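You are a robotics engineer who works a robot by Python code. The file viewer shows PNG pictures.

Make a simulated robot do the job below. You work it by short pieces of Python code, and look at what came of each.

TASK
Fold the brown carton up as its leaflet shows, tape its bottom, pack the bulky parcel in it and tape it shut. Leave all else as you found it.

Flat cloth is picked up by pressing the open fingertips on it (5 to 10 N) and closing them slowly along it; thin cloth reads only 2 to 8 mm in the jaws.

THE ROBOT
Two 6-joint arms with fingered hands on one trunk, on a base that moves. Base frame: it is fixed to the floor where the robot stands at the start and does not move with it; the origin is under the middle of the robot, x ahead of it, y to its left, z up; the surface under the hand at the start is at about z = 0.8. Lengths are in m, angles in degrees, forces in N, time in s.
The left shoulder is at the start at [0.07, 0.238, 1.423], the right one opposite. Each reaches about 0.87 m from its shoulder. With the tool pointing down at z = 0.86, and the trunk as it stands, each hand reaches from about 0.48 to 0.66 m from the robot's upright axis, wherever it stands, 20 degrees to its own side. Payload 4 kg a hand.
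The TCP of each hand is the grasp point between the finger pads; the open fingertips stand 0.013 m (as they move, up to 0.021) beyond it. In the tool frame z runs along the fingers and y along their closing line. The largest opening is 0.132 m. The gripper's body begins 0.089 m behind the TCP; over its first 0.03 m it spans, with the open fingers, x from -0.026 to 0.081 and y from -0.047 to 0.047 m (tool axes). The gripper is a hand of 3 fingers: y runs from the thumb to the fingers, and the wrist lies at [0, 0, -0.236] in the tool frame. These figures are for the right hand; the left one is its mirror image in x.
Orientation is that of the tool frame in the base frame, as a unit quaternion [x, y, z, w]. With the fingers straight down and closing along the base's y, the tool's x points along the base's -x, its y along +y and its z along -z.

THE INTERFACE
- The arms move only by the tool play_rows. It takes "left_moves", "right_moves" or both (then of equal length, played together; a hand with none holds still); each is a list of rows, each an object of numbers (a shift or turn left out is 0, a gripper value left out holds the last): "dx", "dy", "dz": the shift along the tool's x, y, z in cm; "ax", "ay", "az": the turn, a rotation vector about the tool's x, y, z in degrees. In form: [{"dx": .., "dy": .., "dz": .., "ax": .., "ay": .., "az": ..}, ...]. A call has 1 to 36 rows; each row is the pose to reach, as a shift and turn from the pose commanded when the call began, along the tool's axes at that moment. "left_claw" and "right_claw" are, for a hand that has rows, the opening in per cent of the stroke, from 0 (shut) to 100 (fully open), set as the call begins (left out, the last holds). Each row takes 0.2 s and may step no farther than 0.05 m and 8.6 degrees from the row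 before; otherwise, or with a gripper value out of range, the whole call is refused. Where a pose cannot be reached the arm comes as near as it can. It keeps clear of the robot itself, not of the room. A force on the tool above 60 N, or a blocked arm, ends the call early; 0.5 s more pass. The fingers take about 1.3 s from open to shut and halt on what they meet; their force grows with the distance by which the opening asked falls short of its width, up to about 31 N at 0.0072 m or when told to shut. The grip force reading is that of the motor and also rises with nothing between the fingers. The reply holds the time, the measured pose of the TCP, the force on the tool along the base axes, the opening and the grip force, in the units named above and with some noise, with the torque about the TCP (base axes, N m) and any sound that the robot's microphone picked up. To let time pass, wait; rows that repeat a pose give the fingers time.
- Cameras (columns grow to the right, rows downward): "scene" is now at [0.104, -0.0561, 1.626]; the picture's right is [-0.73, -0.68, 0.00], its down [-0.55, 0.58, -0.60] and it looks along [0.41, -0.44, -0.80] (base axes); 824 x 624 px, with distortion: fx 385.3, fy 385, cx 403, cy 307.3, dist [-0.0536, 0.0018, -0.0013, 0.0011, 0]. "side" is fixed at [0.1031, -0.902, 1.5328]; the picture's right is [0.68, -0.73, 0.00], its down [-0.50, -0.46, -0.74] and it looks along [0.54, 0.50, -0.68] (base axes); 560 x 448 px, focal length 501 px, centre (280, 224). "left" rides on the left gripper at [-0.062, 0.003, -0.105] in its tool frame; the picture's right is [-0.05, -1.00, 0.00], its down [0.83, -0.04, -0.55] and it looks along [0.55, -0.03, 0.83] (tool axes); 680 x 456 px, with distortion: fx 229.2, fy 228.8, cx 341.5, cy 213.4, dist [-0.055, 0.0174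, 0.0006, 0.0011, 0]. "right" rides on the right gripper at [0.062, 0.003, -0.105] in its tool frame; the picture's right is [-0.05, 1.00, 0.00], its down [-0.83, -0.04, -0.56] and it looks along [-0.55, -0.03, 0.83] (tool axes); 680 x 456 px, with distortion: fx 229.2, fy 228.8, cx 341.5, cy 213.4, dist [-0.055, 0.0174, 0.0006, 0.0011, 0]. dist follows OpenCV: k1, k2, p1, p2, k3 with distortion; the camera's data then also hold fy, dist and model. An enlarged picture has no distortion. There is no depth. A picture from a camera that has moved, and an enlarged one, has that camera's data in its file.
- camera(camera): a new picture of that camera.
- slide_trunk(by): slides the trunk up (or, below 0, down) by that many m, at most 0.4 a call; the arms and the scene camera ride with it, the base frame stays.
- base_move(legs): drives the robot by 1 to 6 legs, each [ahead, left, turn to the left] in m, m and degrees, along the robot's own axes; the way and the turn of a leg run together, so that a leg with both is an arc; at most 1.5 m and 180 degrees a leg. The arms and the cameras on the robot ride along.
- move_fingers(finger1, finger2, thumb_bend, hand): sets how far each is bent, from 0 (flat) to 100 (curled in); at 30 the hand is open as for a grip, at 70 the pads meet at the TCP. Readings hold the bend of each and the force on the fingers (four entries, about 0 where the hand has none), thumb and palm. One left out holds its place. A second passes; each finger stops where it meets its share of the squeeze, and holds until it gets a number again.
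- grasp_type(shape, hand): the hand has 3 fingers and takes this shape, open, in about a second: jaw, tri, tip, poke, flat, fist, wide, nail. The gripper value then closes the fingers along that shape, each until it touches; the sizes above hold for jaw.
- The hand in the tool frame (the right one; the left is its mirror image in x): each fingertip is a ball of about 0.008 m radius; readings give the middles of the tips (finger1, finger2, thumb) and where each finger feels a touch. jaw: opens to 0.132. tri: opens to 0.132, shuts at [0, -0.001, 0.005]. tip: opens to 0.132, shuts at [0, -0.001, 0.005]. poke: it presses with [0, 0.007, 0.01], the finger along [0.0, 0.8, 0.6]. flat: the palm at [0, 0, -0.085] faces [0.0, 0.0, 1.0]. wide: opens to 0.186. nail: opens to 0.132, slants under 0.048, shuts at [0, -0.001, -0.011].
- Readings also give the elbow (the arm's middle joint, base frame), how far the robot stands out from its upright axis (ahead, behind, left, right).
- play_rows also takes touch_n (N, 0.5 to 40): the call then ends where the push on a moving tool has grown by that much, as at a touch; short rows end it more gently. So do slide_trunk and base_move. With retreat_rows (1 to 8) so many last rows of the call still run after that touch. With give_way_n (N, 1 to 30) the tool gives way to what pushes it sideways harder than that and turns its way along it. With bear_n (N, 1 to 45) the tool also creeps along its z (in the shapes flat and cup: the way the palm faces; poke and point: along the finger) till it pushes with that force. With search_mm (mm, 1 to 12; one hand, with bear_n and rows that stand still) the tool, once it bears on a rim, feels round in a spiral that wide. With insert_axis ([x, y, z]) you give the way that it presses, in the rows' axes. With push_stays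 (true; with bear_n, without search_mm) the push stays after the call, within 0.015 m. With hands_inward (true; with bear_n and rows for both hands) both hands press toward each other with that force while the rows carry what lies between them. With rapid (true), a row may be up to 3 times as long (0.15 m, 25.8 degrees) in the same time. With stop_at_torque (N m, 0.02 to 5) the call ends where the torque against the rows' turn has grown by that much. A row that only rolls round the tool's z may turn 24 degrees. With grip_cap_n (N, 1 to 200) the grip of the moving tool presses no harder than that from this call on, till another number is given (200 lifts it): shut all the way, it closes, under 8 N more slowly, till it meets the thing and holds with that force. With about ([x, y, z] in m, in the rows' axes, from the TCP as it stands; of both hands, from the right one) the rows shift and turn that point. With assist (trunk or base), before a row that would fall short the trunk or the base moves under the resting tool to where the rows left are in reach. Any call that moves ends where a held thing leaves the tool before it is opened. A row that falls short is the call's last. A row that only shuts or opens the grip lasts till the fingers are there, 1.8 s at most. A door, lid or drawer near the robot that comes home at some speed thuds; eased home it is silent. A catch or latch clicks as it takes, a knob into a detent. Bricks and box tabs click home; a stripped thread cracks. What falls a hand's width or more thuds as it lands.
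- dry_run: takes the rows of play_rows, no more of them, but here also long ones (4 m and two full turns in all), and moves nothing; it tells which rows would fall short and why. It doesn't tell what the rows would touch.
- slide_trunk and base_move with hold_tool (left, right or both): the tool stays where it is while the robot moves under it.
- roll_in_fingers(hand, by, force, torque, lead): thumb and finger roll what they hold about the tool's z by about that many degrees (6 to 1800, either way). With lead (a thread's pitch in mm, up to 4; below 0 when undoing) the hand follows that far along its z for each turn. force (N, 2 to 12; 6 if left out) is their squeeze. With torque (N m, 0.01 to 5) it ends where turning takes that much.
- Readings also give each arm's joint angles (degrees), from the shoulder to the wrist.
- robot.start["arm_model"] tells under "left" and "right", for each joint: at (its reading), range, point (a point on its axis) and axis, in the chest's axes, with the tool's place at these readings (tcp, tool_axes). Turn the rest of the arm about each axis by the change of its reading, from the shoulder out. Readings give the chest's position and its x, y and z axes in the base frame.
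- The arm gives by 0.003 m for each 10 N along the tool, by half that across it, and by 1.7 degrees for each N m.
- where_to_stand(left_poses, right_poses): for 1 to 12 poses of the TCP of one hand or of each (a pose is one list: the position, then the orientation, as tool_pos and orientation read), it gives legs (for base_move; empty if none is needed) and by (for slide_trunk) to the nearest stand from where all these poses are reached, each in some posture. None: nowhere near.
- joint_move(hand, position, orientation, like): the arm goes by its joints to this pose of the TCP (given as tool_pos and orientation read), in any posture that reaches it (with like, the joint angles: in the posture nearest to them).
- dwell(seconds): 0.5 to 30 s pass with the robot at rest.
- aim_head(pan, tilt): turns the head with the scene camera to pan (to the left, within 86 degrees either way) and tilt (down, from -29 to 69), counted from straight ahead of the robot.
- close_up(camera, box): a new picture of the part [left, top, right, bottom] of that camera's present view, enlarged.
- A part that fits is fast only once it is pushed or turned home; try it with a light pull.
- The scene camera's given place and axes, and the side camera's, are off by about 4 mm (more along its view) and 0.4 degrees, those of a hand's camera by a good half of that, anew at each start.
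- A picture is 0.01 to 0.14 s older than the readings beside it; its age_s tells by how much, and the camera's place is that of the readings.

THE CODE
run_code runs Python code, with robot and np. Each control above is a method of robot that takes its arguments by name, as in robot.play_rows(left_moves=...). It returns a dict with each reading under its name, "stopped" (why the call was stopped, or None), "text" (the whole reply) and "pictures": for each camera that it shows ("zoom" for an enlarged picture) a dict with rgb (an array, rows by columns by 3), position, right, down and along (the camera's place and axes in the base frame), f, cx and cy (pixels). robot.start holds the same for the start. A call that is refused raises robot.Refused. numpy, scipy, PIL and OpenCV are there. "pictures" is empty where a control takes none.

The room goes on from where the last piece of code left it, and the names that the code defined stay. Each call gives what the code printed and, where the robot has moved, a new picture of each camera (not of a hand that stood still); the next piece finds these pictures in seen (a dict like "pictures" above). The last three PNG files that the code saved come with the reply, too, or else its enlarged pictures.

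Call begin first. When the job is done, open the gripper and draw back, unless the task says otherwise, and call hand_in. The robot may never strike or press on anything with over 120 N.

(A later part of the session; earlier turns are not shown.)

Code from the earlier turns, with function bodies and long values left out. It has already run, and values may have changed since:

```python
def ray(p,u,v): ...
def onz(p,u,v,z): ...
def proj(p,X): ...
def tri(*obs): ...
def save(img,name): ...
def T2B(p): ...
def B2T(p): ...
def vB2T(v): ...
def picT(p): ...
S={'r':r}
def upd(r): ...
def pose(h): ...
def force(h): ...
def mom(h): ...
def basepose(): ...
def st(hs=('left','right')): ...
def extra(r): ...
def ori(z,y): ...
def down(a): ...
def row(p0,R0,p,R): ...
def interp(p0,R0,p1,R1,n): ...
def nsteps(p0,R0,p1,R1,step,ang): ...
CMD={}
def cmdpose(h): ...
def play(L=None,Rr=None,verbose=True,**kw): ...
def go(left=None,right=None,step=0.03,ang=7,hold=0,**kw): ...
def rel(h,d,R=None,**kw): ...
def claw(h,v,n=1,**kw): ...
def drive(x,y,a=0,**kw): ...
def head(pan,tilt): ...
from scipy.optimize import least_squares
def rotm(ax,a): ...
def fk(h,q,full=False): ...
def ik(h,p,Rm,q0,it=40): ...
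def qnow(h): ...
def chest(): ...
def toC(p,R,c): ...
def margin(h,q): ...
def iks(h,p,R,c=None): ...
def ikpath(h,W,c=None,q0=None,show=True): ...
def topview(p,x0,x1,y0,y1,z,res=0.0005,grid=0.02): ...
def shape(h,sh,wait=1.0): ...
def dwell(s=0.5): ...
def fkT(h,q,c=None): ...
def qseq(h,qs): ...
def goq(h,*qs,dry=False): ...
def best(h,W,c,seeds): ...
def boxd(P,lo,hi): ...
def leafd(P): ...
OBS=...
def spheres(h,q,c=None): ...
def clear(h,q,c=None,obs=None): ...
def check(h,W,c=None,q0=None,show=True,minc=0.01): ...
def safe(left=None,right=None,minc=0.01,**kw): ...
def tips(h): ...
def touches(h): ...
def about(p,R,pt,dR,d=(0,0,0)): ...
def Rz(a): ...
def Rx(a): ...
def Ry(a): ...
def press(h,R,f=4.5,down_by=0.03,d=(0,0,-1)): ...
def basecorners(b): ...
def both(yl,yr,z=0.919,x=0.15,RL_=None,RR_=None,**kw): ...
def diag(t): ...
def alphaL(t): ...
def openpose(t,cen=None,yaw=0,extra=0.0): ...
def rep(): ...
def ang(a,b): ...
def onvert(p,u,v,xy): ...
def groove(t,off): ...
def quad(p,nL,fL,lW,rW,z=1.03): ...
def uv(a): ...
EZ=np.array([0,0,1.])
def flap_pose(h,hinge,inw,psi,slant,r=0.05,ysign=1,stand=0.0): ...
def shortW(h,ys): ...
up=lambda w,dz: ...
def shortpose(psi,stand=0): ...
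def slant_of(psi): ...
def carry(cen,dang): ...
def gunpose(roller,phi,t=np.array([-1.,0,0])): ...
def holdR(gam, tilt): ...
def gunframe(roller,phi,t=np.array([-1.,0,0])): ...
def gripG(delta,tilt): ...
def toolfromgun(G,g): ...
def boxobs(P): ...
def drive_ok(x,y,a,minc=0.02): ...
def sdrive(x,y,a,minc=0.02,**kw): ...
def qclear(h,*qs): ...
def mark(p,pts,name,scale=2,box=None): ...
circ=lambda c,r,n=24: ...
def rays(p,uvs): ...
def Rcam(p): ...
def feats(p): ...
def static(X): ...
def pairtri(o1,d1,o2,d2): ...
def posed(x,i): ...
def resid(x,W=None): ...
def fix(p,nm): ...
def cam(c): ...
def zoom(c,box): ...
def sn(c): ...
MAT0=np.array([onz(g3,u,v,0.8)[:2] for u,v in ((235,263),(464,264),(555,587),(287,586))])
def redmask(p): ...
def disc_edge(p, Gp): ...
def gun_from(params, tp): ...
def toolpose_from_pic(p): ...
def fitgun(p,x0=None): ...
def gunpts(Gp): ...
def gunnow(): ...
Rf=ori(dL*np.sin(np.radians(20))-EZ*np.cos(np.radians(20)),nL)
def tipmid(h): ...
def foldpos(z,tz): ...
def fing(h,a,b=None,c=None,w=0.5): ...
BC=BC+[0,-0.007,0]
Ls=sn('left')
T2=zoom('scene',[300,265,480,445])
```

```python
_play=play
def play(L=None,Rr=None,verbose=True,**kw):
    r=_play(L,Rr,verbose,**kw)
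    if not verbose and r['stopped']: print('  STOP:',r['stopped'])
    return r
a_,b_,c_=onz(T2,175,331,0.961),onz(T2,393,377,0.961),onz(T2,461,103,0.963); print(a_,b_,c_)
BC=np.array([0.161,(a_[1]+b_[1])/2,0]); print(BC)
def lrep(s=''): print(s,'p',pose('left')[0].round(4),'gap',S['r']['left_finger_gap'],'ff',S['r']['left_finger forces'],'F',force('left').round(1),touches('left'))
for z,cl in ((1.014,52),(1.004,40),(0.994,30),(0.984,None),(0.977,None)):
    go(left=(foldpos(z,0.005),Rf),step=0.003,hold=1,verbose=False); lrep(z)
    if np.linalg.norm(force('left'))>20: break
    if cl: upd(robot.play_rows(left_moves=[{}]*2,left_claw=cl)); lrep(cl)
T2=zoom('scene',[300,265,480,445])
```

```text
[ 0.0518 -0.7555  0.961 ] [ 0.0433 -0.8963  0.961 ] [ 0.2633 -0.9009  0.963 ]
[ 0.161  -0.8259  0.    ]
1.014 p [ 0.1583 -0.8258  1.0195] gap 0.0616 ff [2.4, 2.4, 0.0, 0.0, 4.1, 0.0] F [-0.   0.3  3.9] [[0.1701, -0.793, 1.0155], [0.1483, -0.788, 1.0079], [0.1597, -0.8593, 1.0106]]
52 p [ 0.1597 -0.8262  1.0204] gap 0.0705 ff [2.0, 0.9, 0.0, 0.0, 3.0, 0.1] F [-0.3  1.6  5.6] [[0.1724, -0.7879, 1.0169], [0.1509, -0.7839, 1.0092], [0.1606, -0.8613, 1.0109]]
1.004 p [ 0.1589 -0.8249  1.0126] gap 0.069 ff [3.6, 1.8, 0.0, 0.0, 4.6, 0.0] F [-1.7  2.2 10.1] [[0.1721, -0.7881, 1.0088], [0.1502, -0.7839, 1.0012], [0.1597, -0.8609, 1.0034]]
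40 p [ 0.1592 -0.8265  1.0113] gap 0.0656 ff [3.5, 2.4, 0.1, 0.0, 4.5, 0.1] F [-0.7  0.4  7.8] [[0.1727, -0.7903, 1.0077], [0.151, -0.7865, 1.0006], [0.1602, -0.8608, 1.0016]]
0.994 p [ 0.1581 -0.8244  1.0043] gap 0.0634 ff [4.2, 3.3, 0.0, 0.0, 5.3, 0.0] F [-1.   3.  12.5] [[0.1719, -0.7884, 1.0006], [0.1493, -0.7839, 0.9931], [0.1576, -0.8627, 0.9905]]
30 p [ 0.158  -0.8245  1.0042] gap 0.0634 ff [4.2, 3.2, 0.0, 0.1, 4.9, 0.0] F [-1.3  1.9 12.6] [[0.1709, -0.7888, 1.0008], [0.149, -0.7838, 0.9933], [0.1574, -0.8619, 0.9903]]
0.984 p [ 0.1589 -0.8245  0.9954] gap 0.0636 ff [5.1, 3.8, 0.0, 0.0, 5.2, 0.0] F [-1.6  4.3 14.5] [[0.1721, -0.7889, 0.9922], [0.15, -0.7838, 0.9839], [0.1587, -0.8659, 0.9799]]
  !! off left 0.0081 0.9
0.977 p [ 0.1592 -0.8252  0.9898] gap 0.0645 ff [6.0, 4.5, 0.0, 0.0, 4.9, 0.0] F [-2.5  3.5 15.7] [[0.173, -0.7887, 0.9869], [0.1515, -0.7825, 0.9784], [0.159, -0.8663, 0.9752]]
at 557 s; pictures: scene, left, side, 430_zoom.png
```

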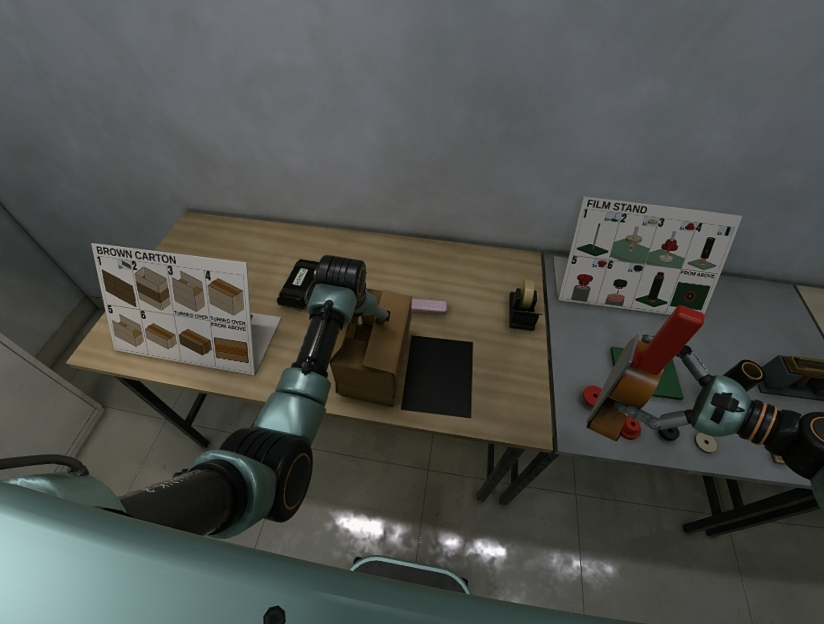

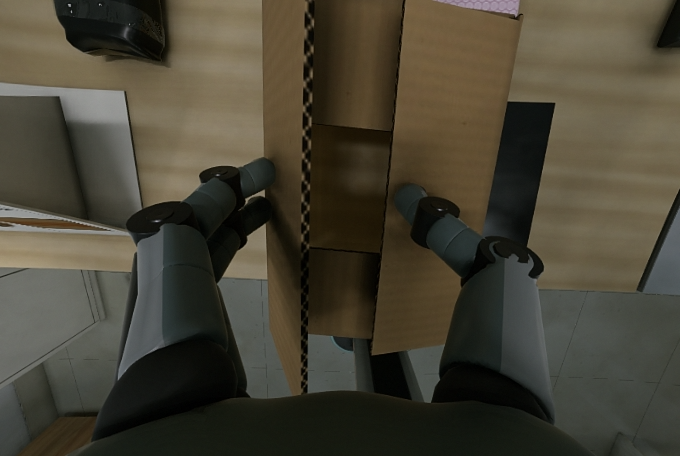

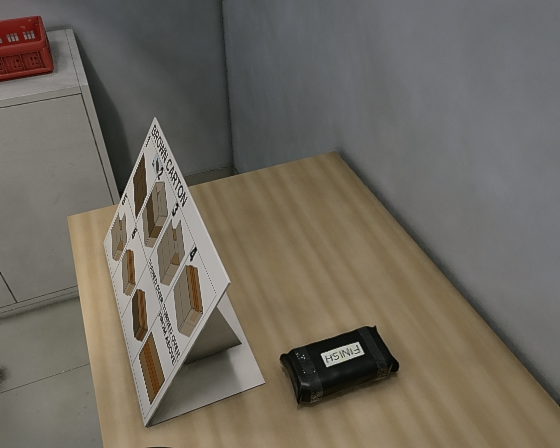

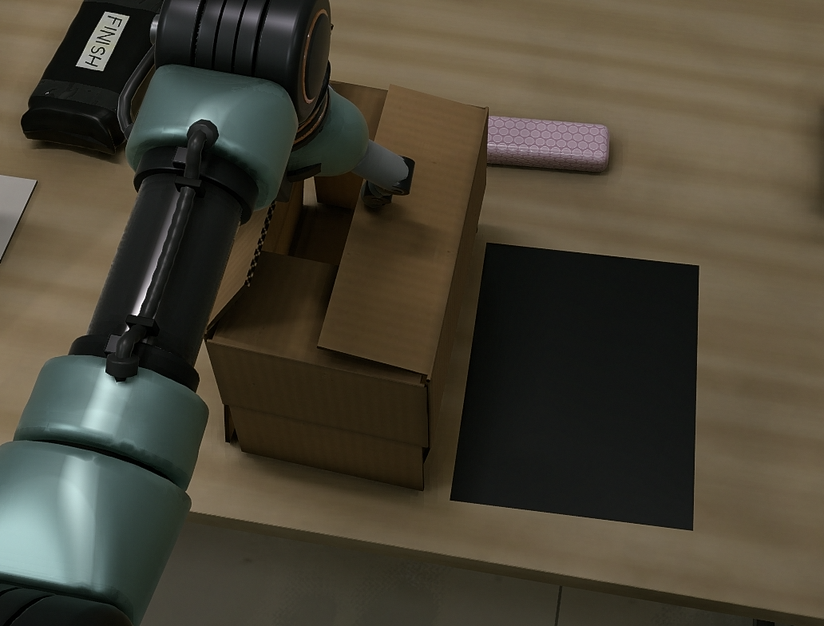

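```python
pl,Rl=pose('left'); CMD.pop('left',None); f=tips('left')[1]
go(left=about(pl,Rl,f,Rx(4.5)),step=0.002,ang=1,hold=1,verbose=False); lrep()
pl,Rl=pose('left'); CMD.pop('left',None)
for k in range(4):
    pl,Rl=cmdpose('left'); go(left=(pl+[0,0.002,0.016],Rl),step=0.003,verbose=False); lrep()
upd(robot.play_rows(left_moves=[{}]*2,left_claw=60))
go(left=([0.13,-0.72,1.11],ori([0.4,-0.3,-0.85],[0.5,0.85,0])),verbose=False)
T2=zoom('scene',[300,265,480,445])
```

```text
p [ 0.1596 -0.8249  0.9835] gap 0.0652 ff [5.4, 3.3, 0.1, 0.1, 4.6, 0.1] F [-0.3  3.8 12.8] [[0.1724, -0.7868, 0.9842], [0.1519, -0.7832, 0.9753], [0.1591, -0.8647, 0.9652]]
  STOP: stopped in row 6 (left hand): the held thing left the tool; the commanded pose is now the measured one
 p [ 0.1594 -0.8251  0.9925] gap 0.0332 ff [0.2, 0.0, 0.0, 0.0, 0.0, 0.0] F [ 0.4 -0.6  0. ] None
  STOP: stopped in row 1 (left hand): the held thing left the tool; the commanded pose is now the measured one
 p [ 0.159  -0.8253  0.9924] gap 0.0383 ff [0.0, 0.0, 0.1, 0.0, 0.0, 0.0] F [ 0.8  0.  -0.4] None
 p [ 0.1593 -0.8228  1.0079] gap 0.0383 ff [0.0, 0.0, 0.0, 0.0, 0.0, 0.0] F [-0.2  0.7  0.6] None
 p [ 0.1592 -0.8208  1.0249] gap 0.0383 ff [0.1, 0.0, 0.1, 0.1, 0.1, 0.1] F [-0.4  0.  -0.3] None
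at 567 s; pictures: scene, left, side, 439_zoom.png
```

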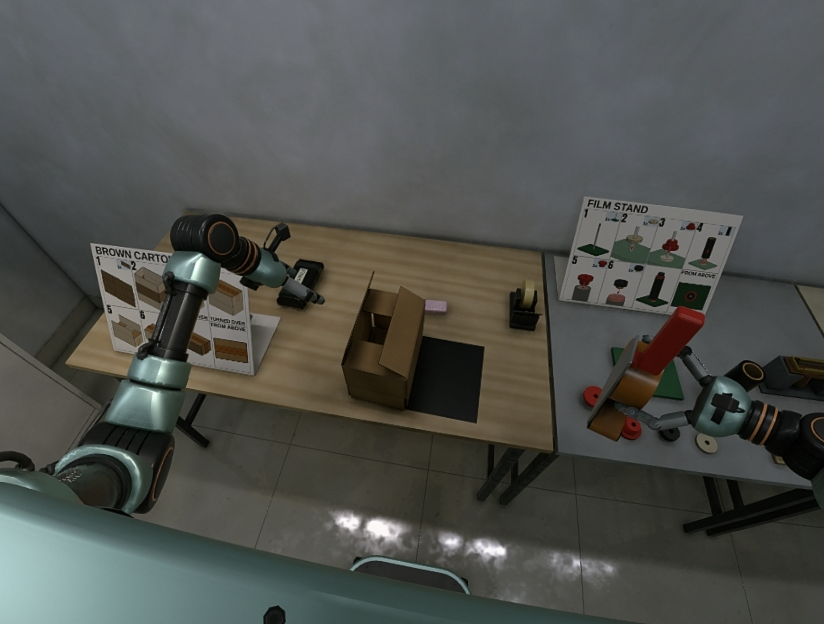

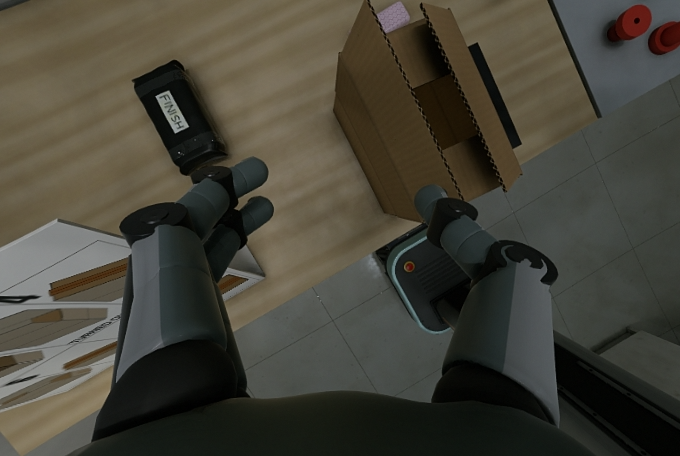

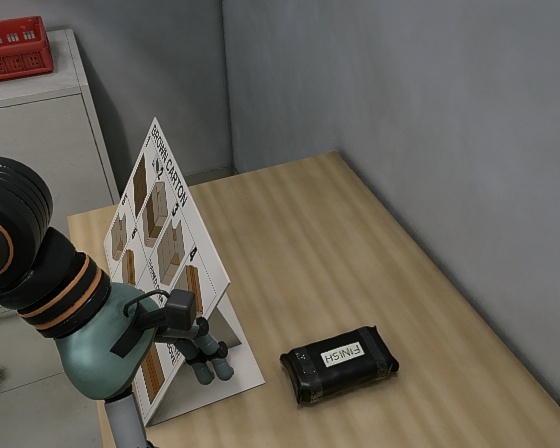

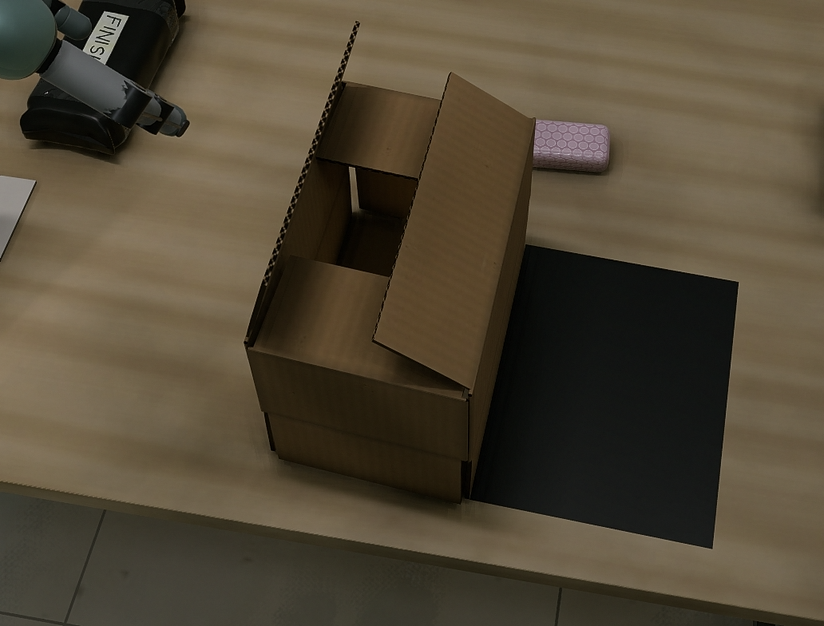

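```python
Ls=sn('left')
print('mat',onz(T2,738,282,0.8),onz(T2,713,548,0.8),'orig',MAT0[1],MAT0[2])
print('near hinge',onz(T2,247,348,0.961),onz(T2,467,399,0.961),'far',onz(T2,343,83,0.963),onz(T2,535,119,0.963))
print('bottom',onz(T2,272,451,0.8),onz(T2,469,498,0.8))
print('right flap edge',tri((T2,374,340),(Ls,506,191)),tri((T2,450,73),(Ls,420,4)))
print('left flap',onz(T2,357,21,1.029))
T3=zoom('scene',[385,325,495,425])
```

```text
mat [ 0.2539 -1.1229  0.8   ] [ 0.0355 -1.1148  0.8   ] orig [ 0.2575 -1.1184] [ 0.0385 -1.1172]
near hinge [ 0.048 -0.803  0.961] [ 0.0366 -0.9431  0.961 ] far [ 0.2676 -0.8142  0.963 ] [ 0.2577 -0.9545  0.963 ]
bottom [ 0.0539 -0.7988  0.8   ] [ 0.0428 -0.9442  0.8   ]
right flap edge (array([ 0.0457, -0.8862,  1.    ]), [0.0004, 0.0004]) (array([ 0.2596, -0.894 ,  0.9991]), [0.0006, 0.0006])
left flap [ 0.2686 -0.8284  1.029 ]
at 567 s; pictures: 441_zoom.png
```

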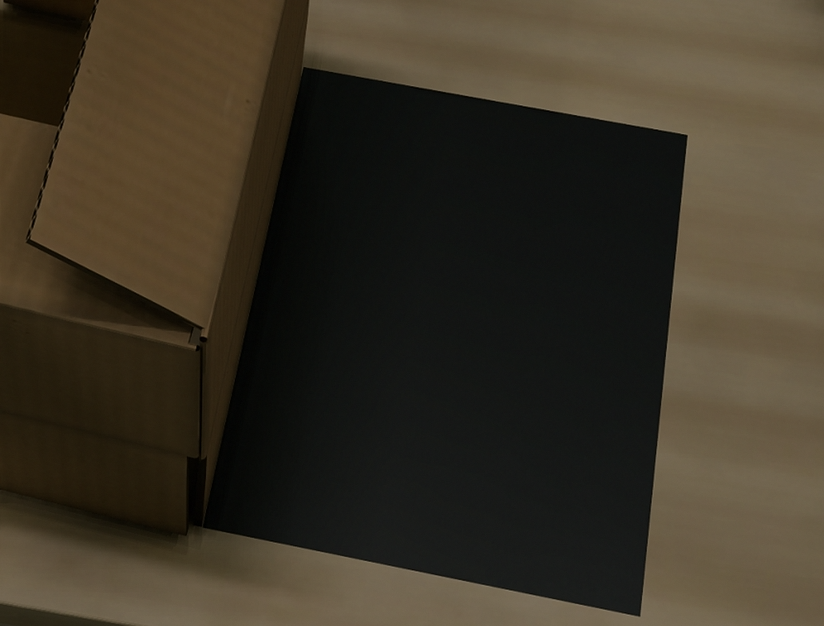

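```python
BC=np.array([0.153,-0.8787,0]); aB=-2.9; dL=uv(aB); nL=uv(aB+90)
pp=BC+nL*(0.0705-0.0095)+EZ*1.006
Rpn=ori(dL*np.sin(np.radians(20))-EZ*np.cos(np.radians(20))+nL*0.08,nL)
upd(robot.play_rows(left_moves=[{}]*3,left_claw=25))
safe(left=[(pp+[0,0,0.075],Rpn)])
safe(left=[(pp,Rpn)],step=0.006,touch_n=2)
upd(robot.play_rows(left_moves=[{}]*6,left_claw=0,grip_cap_n=20)); st('left')
W=[about(pp,Rpn,BC,Rz(0),[0,0.02,0]),about(pp,Rpn,BC,Rz(2.9),[0.007,0.075,0])]
safe(left=W,step=0.004,hold=3)
upd(robot.play_rows(left_moves=[{}]*4,left_claw=25))
pl,Rl=pose('left')
safe(left=[(pl+[0,0,0.07],Rl),([0.13,-0.68,1.11],ori([0.4,-0.3,-0.85],[0.5,0.85,0]))])
T2=zoom('scene',[300,265,480,445])
```

```text
l [ 0.156 -0.818  1.081] q [ 25.  -9.  88. -13. -93.  87.] err 0.000 mg 14 jump 8 clear (0.21, 'leaflet')
 L p[ 0.1572 -0.817   1.0808] z[ 0.35  0.07 -0.93] y[0.02 1.   0.08] F[-0.8 -0.6 -0.4] M[-0.01  0.03  0.02] gap 0.0322 g 0.1 ff [0.0, 0.1, 0.0, 0.0, 0.0, 0.0] q[24.9, -9.4, 0.0, 88.6, -13.4, -92.8, 87.4]
  t 570.6 base [-0.459 -1.008 -0.1  ] chest z 1.4784 stopped: None ['right_touch: [[0.0099, 0.0524, 0.0061], [-0.0115, 0.0518, 0.005], [-0.0004, -0.0529, 0.0049]]', "left joints allow a turn about the tool's z of: [260.0, -80.0]"]
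    l [ 0.156 -0.818  1.006] q [ 22.  -8.  79. -12. -81.  90.] err 0.000 mg 14 jump 3 clear (0.26, 'leaflet')
 L p[ 0.1572 -0.8173  1.0055] z[ 0.34  0.06 -0.94] y[0.02 1.   0.07] F[0.6 1.4 0.2] M[-0.05  0.01  0.01] gap 0.0322 g 0.0 ff [0.1, 0.0, 0.0, 0.1, 0.0, 0.0] q[22.2, -8.0, 0.0, 78.9, -11.6, -81.1, 89.6]
  t 574.0 base [-0.459 -1.008 -0.1  ] chest z 1.4791 stopped: None ['right_touch: [[0.0106, 0.0528, 0.0052], [-0.0111, 0.0516, 0.0051], [-0.0005, -0.0528, 0.0057]]', "left joints allow a turn about the tool's z of: [260.0, -80.0]"]
 L p[ 0.1573 -0.8175  1.0054] z[ 0.34  0.06 -0.94] y[0.02 1.   0.07] F[0.5 0.2 0.2] M[0.07 0.03 0.  ] gap 0.0004 g 20.2 ff [9.1, 9.4, 0.1, 0.1, 18.6, 0.0] q[22.1, -8.1, 0.0, 78.9, -11.7, -81.1, 89.6]
  t 576.4 base [-0.459 -1.008 -0.1  ] chest z 1.4791 stopped: None ['left_mean force: [0.07, 0.05, 0.17]', 'left_touch: [[-0.0105, 0.0009, 0.0049], [0.0121, 0.0027, 0.006], [-0.0005, -0.0021, 0.0033]]', 'right_mean force: [0.0, -0.02, -4.11]', 'right_touch: [[0.0094, 0.0532, 0.0058], [-0.0112, 0.0521, 0.0049], [-0.0013, -0.0536, 0.0056]]', "left joints allow a turn about the tool's z of: [260.0, -80.0]"]
    l [ 0.156 -0.798  1.006] q [ 22.  -5.  79.  -9. -81.  89.] err 0.000 mg 16 jump 1 clear (0.242, 'leaflet')
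    l [ 0.16  -0.743  1.006] q [ 23.   2.  78.  -3. -81.  90.] err 0.000 mg 20 jump 2 clear (0.192, 'leaflet')
 L p[ 0.159  -0.7429  1.0059] z[ 0.34  0.09 -0.94] y[-0.02  1.    0.08] F[0.7 0.4 0. ] M[ 0.05 -0.02  0.03] gap 0.0004 g 20.5 ff [9.3, 9.5, 0.0, 0.1, 19.1, 0.1] q[22.5, 1.7, 0.0, 79.1, -3.1, -81.5, 90.2]
  t 580.8 base [-0.459 -1.008 -0.1  ] chest z 1.4791 stopped: None ['left_mean force: [-0.18, 0.19, 0.05]', 'left_touch: [[-0.0111, 0.0016, 0.0051], [0.0127, 0.0032, 0.0056], [0.0004, -0.0016, 0.0025]]', 'right_mean force: [0.01, -0.03, -4.4]', 'right_touch: [[0.0096, 0.0523, 0.0062], [-0.0116, 0.0517, 0.0048], [-0.0014, -0.0529, 0.0051]]', "left joints allow a turn about the tool's z of: [260.0, -80.0]"]
    l [ 0.159 -0.743  1.076] q [ 25.   2.  88.  -3. -93.  90.] err 0.000 mg 22 jump 3 clear (0.197, 'leaflet')
    l [ 0.13 -0.68  1.11] q [ 19.  30.  93.  47. -86.  63.] err 0.000 mg 22 jump 7 clear (0.178, 'leaflet')
 L p[ 0.13   -0.6783  1.111 ] z[ 0.41 -0.31 -0.86] y[ 0.53  0.85 -0.05] F[-0.7  0.5  0.1] M[-0.01 -0.02 -0.01] gap 0.0335 g 0.0 ff [0.0, 0.0, 0.0, 0.0, 0.1, 0.0] q[18.4, 30.3, 0.0, 93.0, 48.1, -85.1, 63.0]
  t 585.2 base [-0.459 -1.008 -0.1  ] chest z 1.479 stopped: None ['right_touch: [[0.0098, 0.0527, 0.0056], [-0.0116, 0.052, 0.0049], [-0.0007, -0.0533, 0.0049]]', "left joints allow a turn about the tool's z of: [230.0, -110.0]"]
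at 585 s; pictures: scene, left, side, 449_zoom.png
```

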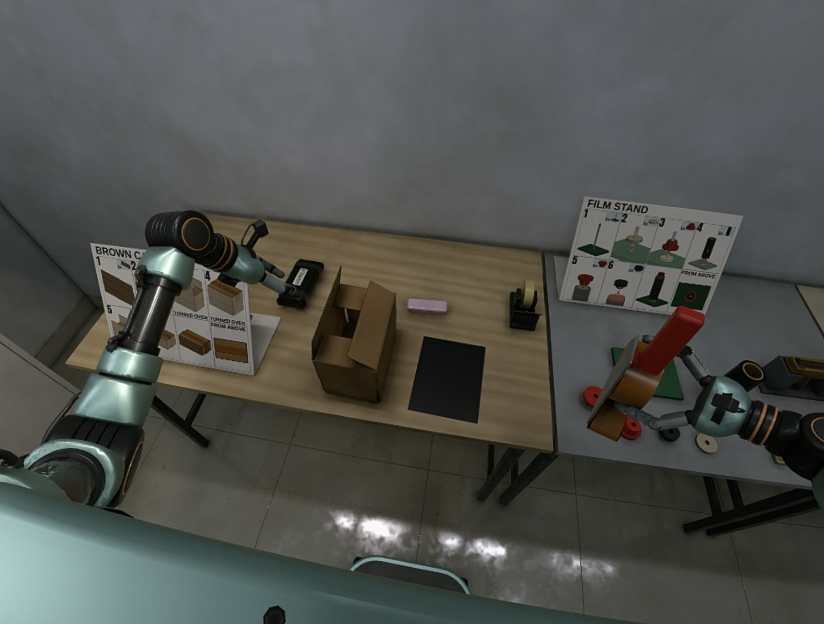

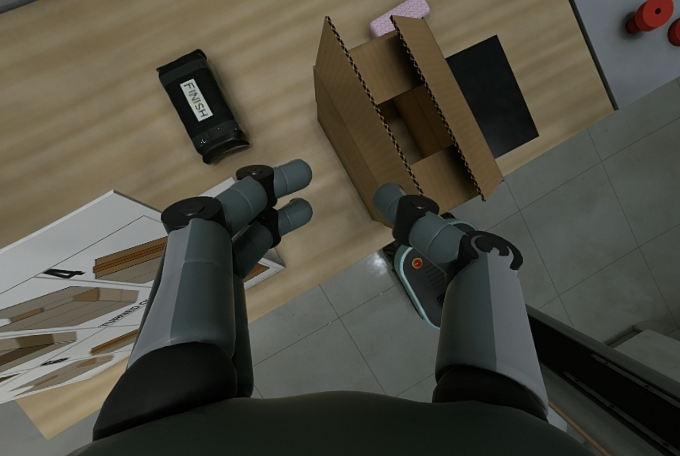

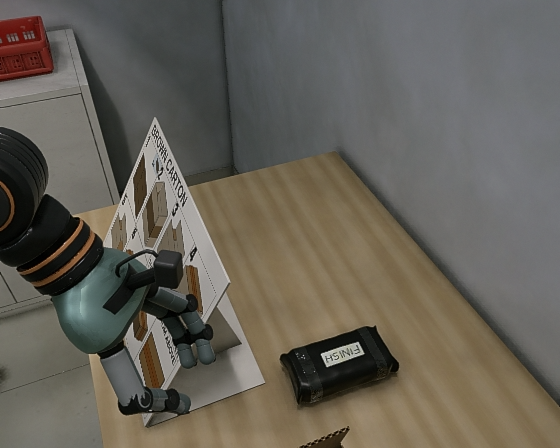

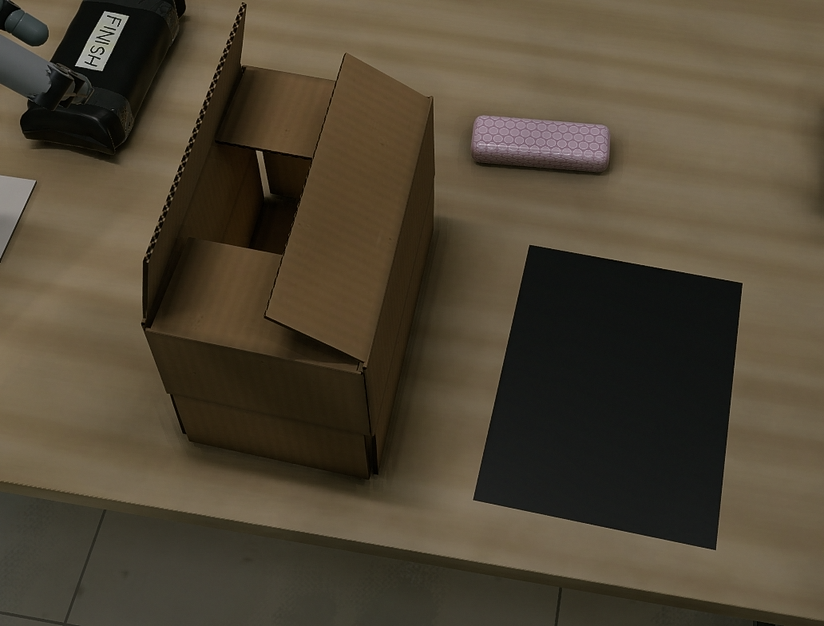

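```python
import inspect
print(OBS.keys())
for c in ['scene','side','left','right']:
    globals()['P_'+c]=cam(c)
save(P_scene['rgb'],'a.png'); save(P_side['rgb'],'b.png'); save(P_left['rgb'],'c.png')
```

```text
dict_keys(['table', 'leaflet', 'wall', 'cab', 'disp', 'film', 'grey', 'grey2'])
at 585 s; pictures: a.png, b.png, c.png
```

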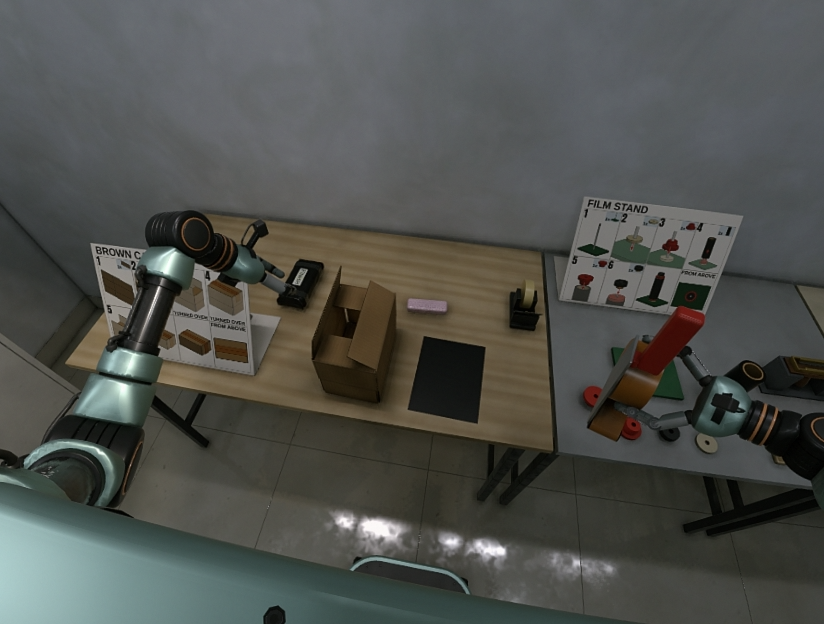

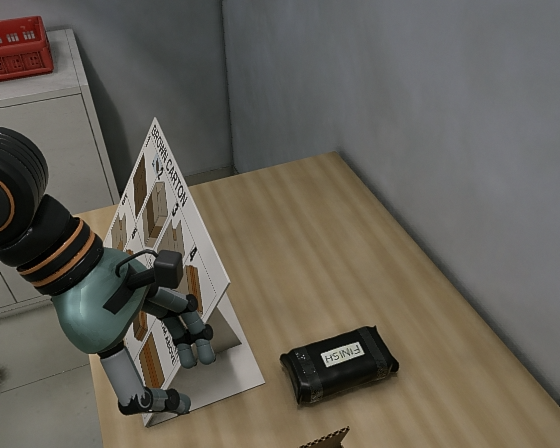

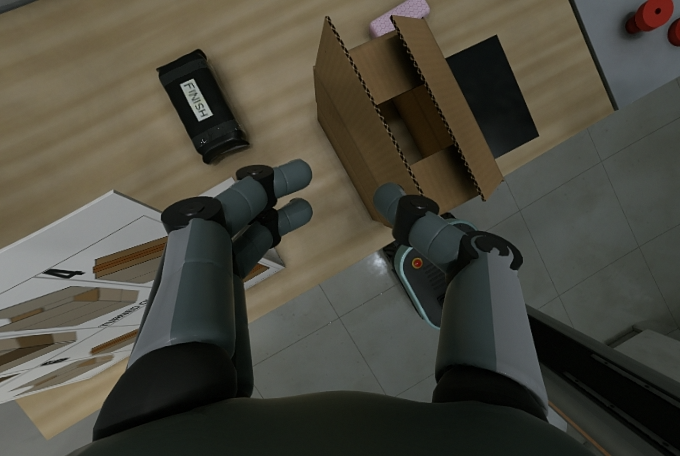

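```python
Z=zoom('scene',[270,250,450,410]); 
im=np.clip(Z['rgb']*1.5,0,255).astype('u1'); save(im,'a.png'); print(im.shape)
ZL=zoom('left',[290,0,530,240]); im=np.clip(ZL['rgb']*1.5,0,255).astype('u1'); save(im,'b.png'); print(im.shape)
st()
```

```text
(626, 824, 3)
(455, 680, 3)
 L p[ 0.13   -0.6783  1.111 ] z[ 0.41 -0.31 -0.86] y[ 0.53  0.85 -0.05] F[-0.7  0.5  0.1] M[-0.01 -0.02 -0.01] gap 0.0335 g 0.0 ff [0.0, 0.0, 0.0, 0.0, 0.1, 0.0] q[18.4, 30.3, 0.0, 93.0, 48.1, -85.1, 63.0]
 R p[ 0.0262 -1.3319  1.1246] z[ 0.51  0.8  -0.3 ] y[ 0.77 -0.28  0.57] F[-0.1 -0.8 -3.9] M[-0.04  0.    0.02] gap 0.0982 g 30.8 ff [11.7, 17.4, 0.1, 0.0, 30.6, 0.0] q[-12.3, 52.1, 0.0, 91.1, 128.5, -55.0, -39.1]
  t 585.2 base [-0.459 -1.008 -0.1  ] chest z 1.479 stopped: None ['right_touch: [[0.0098, 0.0527, 0.0056], [-0.0116, 0.052, 0.0049], [-0.0007, -0.0533, 0.0049]]', "left joints allow a turn about the tool's z of: [230.0, -110.0]"]
at 585 s; pictures: a.png, b.png
```

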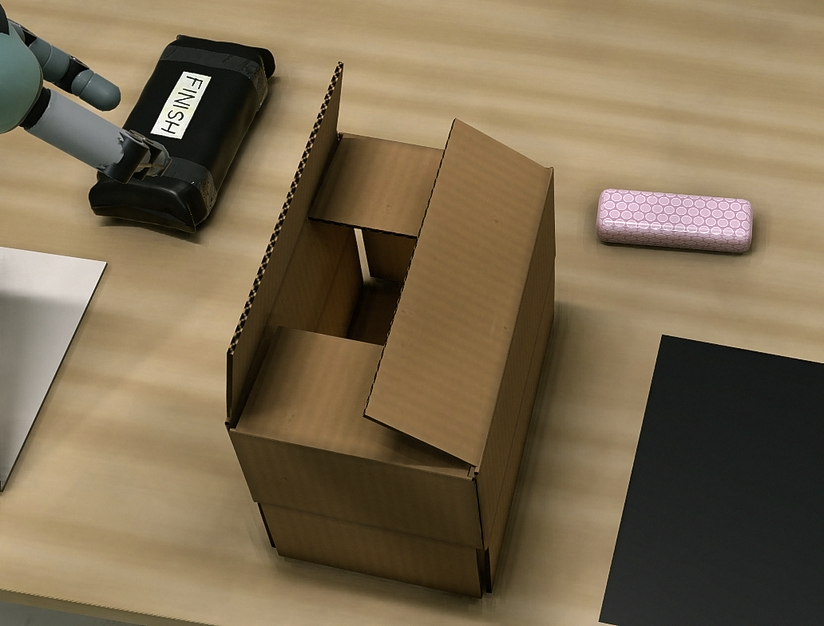

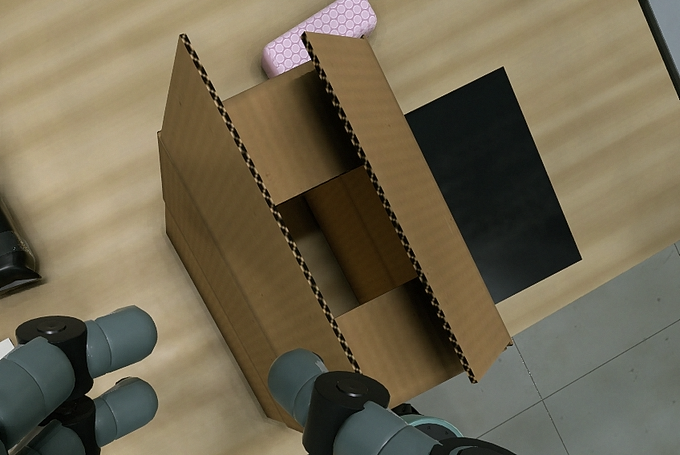

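```python
for n,(u,v) in dict(nl=(229,426),nr=(477,470),fr=(553,168),fl=(339,135)).items(): print(n,onz(Z,u,v,0.963).round(4))
print('Lfar',tri((Z,341,63),(ZL,183,35)))
print('Rfar',tri((Z,455,120),(ZL,305,34)))
print('Rnear',tri((Z,365,415),(ZL,473,381)))
print('nr',tri((Z,477,470),(ZL,511,343)))
print('fr',tri((Z,553,168),(ZL,366,40)))
print('Lnear',onz(Z,231,351,1.030))
print('feet',onz(Z,280,555,0.8),onz(Z,481,597,0.8))
print('mat',onz(Z,662,336,0.8),onz(Z,600,622,0.8))
print(S['r']['text'])
```

```text
nl [ 0.0511 -0.7362  0.963 ]
nr [ 0.0475 -0.8777  0.963 ]
fr [ 0.2655 -0.8797  0.963 ]
fl [ 0.2696 -0.7388  0.963 ]
Lfar (array([ 0.2726, -0.7482,  1.0287]), [0.0007, 0.0007])
Rfar (array([ 0.2644, -0.8193,  0.9991]), [0.0007, 0.0007])
Rnear (array([ 0.0515, -0.8183,  0.9979]), [0.0003, 0.0003])
nr (array([ 0.0481, -0.8775,  0.9617]), [0.0, 0.0])
fr (array([ 0.2667, -0.8792,  0.9608]), [0.0006, 0.0006])
Lnear [ 0.059  -0.7478  1.03  ]
feet [ 0.0516 -0.7383  0.8   ] [ 0.0454 -0.8714  0.8   ]
mat [ 0.2597 -0.9569  0.8   ] [ 0.0417 -0.9479  0.8   ]
t: 585.2
left_tool_pos: [0.2274, -0.6717, 1.111]
left_orientation: [0.448, 0.854, -0.147, 0.22]
left_contact_force: [-0.4, 0.7, 0.1]
left_moment: [-0.02, -0.01, -0.01]
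left_finger_gap: 0.0335
left_grasp_force: 0.0
left_shape: jaw
left_bend: [60.0, 60.0, 60.0]
left_finger forces: [0.0, 0.0, 0.0, 0.0, 0.1, 0.0]
left_fingertips: [[-0.0123, 0.0237, 0.0055], [0.0123, 0.0249, 0.0051], [-0.0005, -0.0249, 0.0035]]
left_joint angles: [18.4, 30.3, 0.0, 93.0, 48.1, -85.1, 63.0]
left_elbow: [-0.1094, -0.4461, 1.2278]
right_tool_pos: [-0.1362, -1.2247, 1.1246]
right_orientation: [0.662, 0.463, 0.59, 0.019]
right_contact_force: [-0.4, -0.7, -3.9]
right_moment: [-0.04, 0.02, 0.02]
right_finger_gap: 0.0982
right_grasp_force: 30.8
right_shape: jaw
right_bend: [40.0, 40.0, 41.0]
right_finger forces: [11.7, 17.4, 0.1, 0.0, 30.6, 0.0]
right_fingertips: [[0.0122, 0.0577, 0.0047], [-0.0117, 0.0572, 0.0055], [-0.0004, -0.0583, 0.0051]]
right_touch: [[0.0098, 0.0527, 0.0056], [-0.0116, 0.052, 0.0049], [-0.0007, -0.0533, 0.0049]]
right_joint angles: [-12.3, 52.1, 0.0, 91.1, 128.5, -55.0, -39.1]
right_elbow: [-0.5963, -1.2009, 1.2825]
left joints allow a turn about the tool's z of: [230.0, -110.0]
trunk travel left (down, up): [-0.925, 0.015]
robot x, y, heading: [-0.4448, -0.7302, -24.4]
stands out: [0.629, 0.262, 0.47, 0.577]
chest position: [-0.4443, -0.7322, 1.479]
chest axes: [[0.9107, -0.413, -0.0024], [0.413, 0.9107, 0.0008], [0.0019, -0.0017, 1.0]]
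head pan, tilt: [10.1, 52.0]
at 585 s; pictures: none, as the robot has not moved
```

```python
from scipy.optimize import fsolve
def rectd(P,hinge,psi,inw,L=0.069,th=0.0015):
    ps=np.radians(psi); e=inw*np.sin(ps)+EZ*np.cos(ps); n=-inw*np.cos(ps)+EZ*np.sin(ps)
    a=(P-hinge)@e; b=(P-hinge)@n
    return np.hypot(np.maximum(a-L,0),np.maximum(np.abs(b)-th,0))
TIPS0=np.array([[0.012,0.008,0.005],[-0.012,0.008,0.005],[0,-0.009,0.004]])
def groove(hinge,inw,psi,R):
    tp=R.apply(TIPS0); ps=np.radians(psi); e=inw*np.sin(ps)+EZ*np.cos(ps); n=-inw*np.cos(ps)+EZ*np.sin(ps)
    side=tp@inw; outer=side<side.mean(); best_=None
    # slide along the flap's normal, come down along the flap until touching; keep the deepest
    for b in np.arange(-0.02,0.03,0.0002):
        for a in np.arange(0.095,0.05,-0.0002):
            P=hinge+e*a+n*b+tp; d=rectd(P,hinge,psi,inw)
            if d.min()<0.008: break
        else: continue
        mid=((P[outer].mean(0)+P[~outer].mean(0))/2-hinge)@n
        if (P[outer]-hinge).dot(n).min()<0 : continue
        if (P[~outer]-hinge).dot(n).max()>0.0085: continue
        if best_ is None or a<best_[0]: best_=(a,b)
    return hinge+e*best_[0]+n*best_[1]
HL=np.array([0.158,-0.7378,0.962]); INW=np.array([0,-1.,0])
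for tl in (0,10,20):
    R=ori([0,np.sin(np.radians(tl)),-np.cos(np.radians(tl))],[0,1,0])
    W=[(groove(HL,INW,ps,R),R) for ps in (9,45,85)]
    print(tl); check('left',[(W[0][0]+EZ*0.04,R)]+W)
```

```text
0
    l [ 0.158 -0.732  1.079] q [  42.    5.   63.    4. -105.   88.] err 0.000 mg 10 jump 6 clear (0.18, 'leaflet')
    l [ 0.158 -0.732  1.039] q [ 41.   5.  58.   3. -99.  88.] err 0.000 mg 12 jump 2 clear (0.174, 'leaflet')
    l [ 0.158 -0.774  1.024] q [ 40.  -0.  56.  -0. -96.  90.] err 0.000 mg 17 jump 2 clear (0.184, 'leaflet')
    l [ 0.158 -0.817  0.982] q [ 41.  -5.  46.  -3. -88.  93.] err 0.000 mg 18 jump 4 clear (0.216, 'leaflet')
10
    l [ 0.158 -0.733  1.081] q [  41.   -0.   64.  -11. -105.   87.] err 0.000 mg 10 jump 7 clear (0.182, 'leaflet')
    l [ 0.158 -0.733  1.041] q [ 40.  -0.  58. -10. -99.  89.] err 0.000 mg 12 jump 2 clear (0.193, 'leaflet')
    l [ 0.158 -0.775  1.025] q [ 41.  -5.  55. -14. -96.  92.] err 0.000 mg 17 jump 2 clear (0.204, 'leaflet')
    l [ 0.158 -0.801  0.982] q [ 42.  -7.  44. -15. -87.  96.] err 0.000 mg 16 jump 4 clear (0.231, 'leaflet')
20
    l [ 0.158 -0.751  1.078] q [  42.   -7.   61.  -26. -103.   89.] err 0.000 mg 12 jump 8 clear (0.184, 'leaflet')
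    l [ 0.158 -0.751  1.038] q [ 41.  -6.  55. -25. -97.  92.] err 0.000 mg 14 jump 2 clear (0.225, 'leaflet')
    l [ 0.158 -0.776  1.026] q [ 42.  -9.  51. -27. -95.  94.] err 0.000 mg 14 jump 2 clear (0.235, 'leaflet')
    l [ 0.158 -0.803  0.984] q [ 45. -11.  37. -28. -86. 101.] err 0.000 mg 12 jump 6 clear (0.251, 'leaflet')
at 585 s; pictures: none, as the robot has not moved
```

```python
def groove(hinge,inw,psi,R):
    tp=R.apply(TIPS0); ps=np.radians(psi); e=inw*np.sin(ps)+EZ*np.cos(ps)
    side=tp@inw; outer=side<side.mean()
    def f(x):
        P=hinge+inw*x[0]+EZ*x[1]+tp; d=rectd(P,hinge,psi,inw)
        return [d[outer].min()-0.008,d[~outer].min()-0.008]
    x0=np.array([0.069*np.sin(ps),0.069*np.cos(ps)+0.011])
    s=least_squares(f,x0,x_scale=0.001)
    return hinge+inw*s.x[0]+EZ*s.x[1]
RG=ori([0,np.sin(np.radians(15)),-np.cos(np.radians(15))],[0,1,0])
for ps in (9,20,30,45,60,70,80,85,90): print(ps,groove(HL,INW,ps,RG).round(4))
p0=groove(HL,INW,9,RG)
p,R=pose('left')
safe(left=[(np.array([0.15,-0.72,1.10]),RG),(p0+EZ*0.022,RG)],left_claw=0,grip_cap_n=200,hold=2)
Z=zoom('scene',[270,230,450,390]); save(np.clip(Z['rgb']*1.5,0,255).astype('u1'),'a.png')
print(tips('left').round(4))
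```

```text
9 [ 0.158  -0.7501  1.0384]
20 [ 0.158  -0.7627  1.0351]
30 [ 0.158  -0.7735  1.0299]
45 [ 0.158  -0.7874  1.0188]
60 [ 0.158  -0.7977  1.0051]
70 [ 0.158  -0.8023  0.9951]
80 [ 0.158  -0.8052  0.9847]
85 [ 0.158  -0.8058  0.9795]
90 [ 0.158  -0.8057  0.9743]
    l [ 0.15 -0.72  1.1 ] q [  40.   -1.   68.  -17. -108.   85.] err 0.000 mg 7 jump 7 clear (0.184, 'leaflet')
    l [ 0.158 -0.75   1.06 ] q [  41.   -4.   60.  -19. -101.   89.] err 0.000 mg 9 jump 3 clear (0.221, 'leaflet')
 L p[ 0.1583 -0.7515  1.0603] z[ 0.    0.26 -0.97] y[-0.    0.97  0.26] F[ 0.3 -0.6  0.9] M[0.01 0.02 0.02] gap 0.0002 g 31.0 ff [0.0, 0.1, 0.1, 0.1, 0.0, 0.0] q[40.3, -4.3, 0.0, 61.4, -18.5, -101.7, 89.2]
  t 588.1 base [-0.459 -1.008 -0.1  ] chest z 1.4785 stopped: None ['left_mean force: [0.35, -0.48, -0.67]', 'right_mean force: [0.13, 0.08, -3.62]', 'right_touch: [[0.0104, 0.053, 0.006], [-0.0108, 0.0519, 0.0041], [-0.001, -0.0527, 0.0056]]', "left joints allow a turn about the tool's z of: [260.0, -80.0]"]
[[ 0.1705 -0.7506  1.0561]
 [ 0.1462 -0.749   1.0582]
 [ 0.1581 -0.7497  1.0589]]
at 589 s; pictures: scene, left, side, a.png
```

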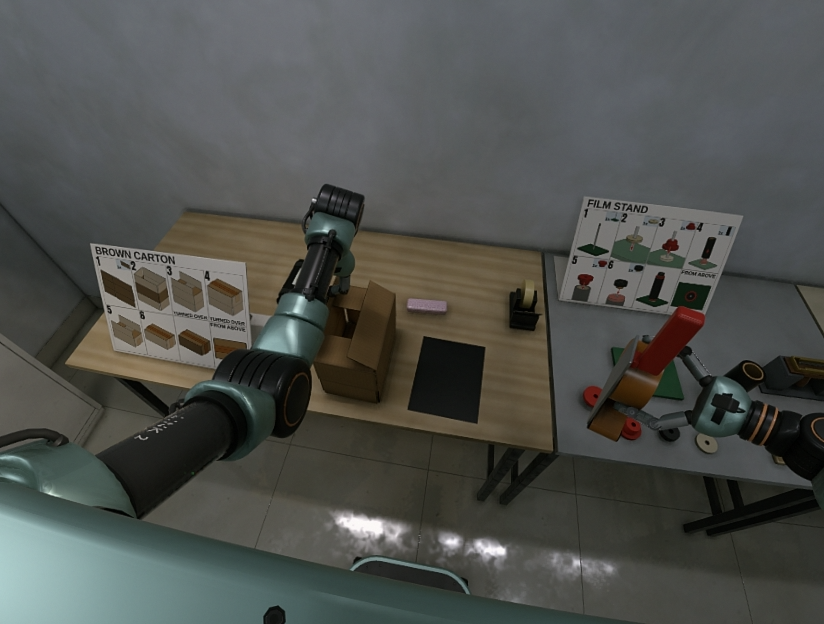

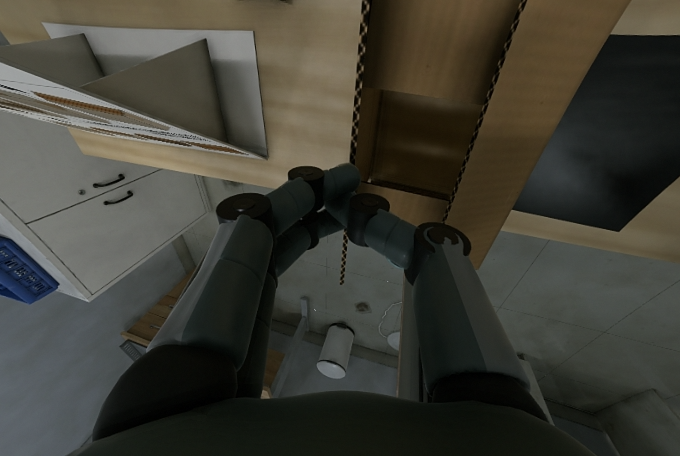

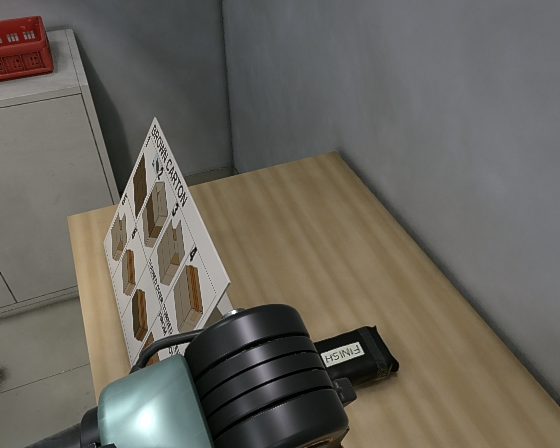

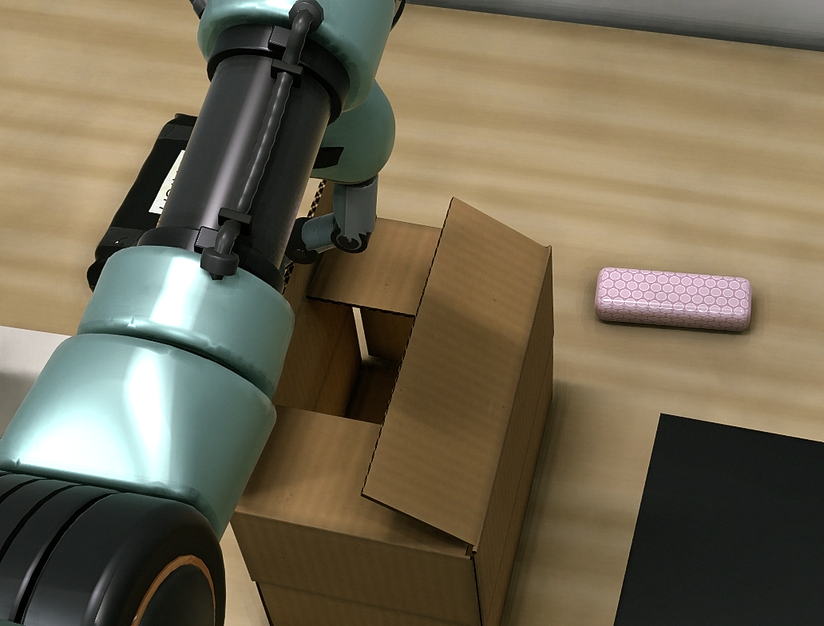

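```python
fing('left',66)
fing('left',71)
```

```text
66 [66.0, 66.0, 66.0] 0.0172 [[-0.012, 0.0136, 0.005], [0.0116, 0.0141, 0.0055], [-0.0003, -0.0166, 0.004]] [0.0, 0.1, 0.0, 0.0, 0.1, 0.1] [-0.   0.5 -1.2]
71 [71.0, 71.0, 70.0] 0.0033 [[-0.0125, 0.0062, 0.004], [0.012, 0.0066, 0.0037], [0.0001, -0.0084, 0.0028]] [0.0, 0.0, 0.0, 0.0, 0.1, 0.1] [0.3 0.3 0.5]
at 594 s; pictures: scene, left, side
```

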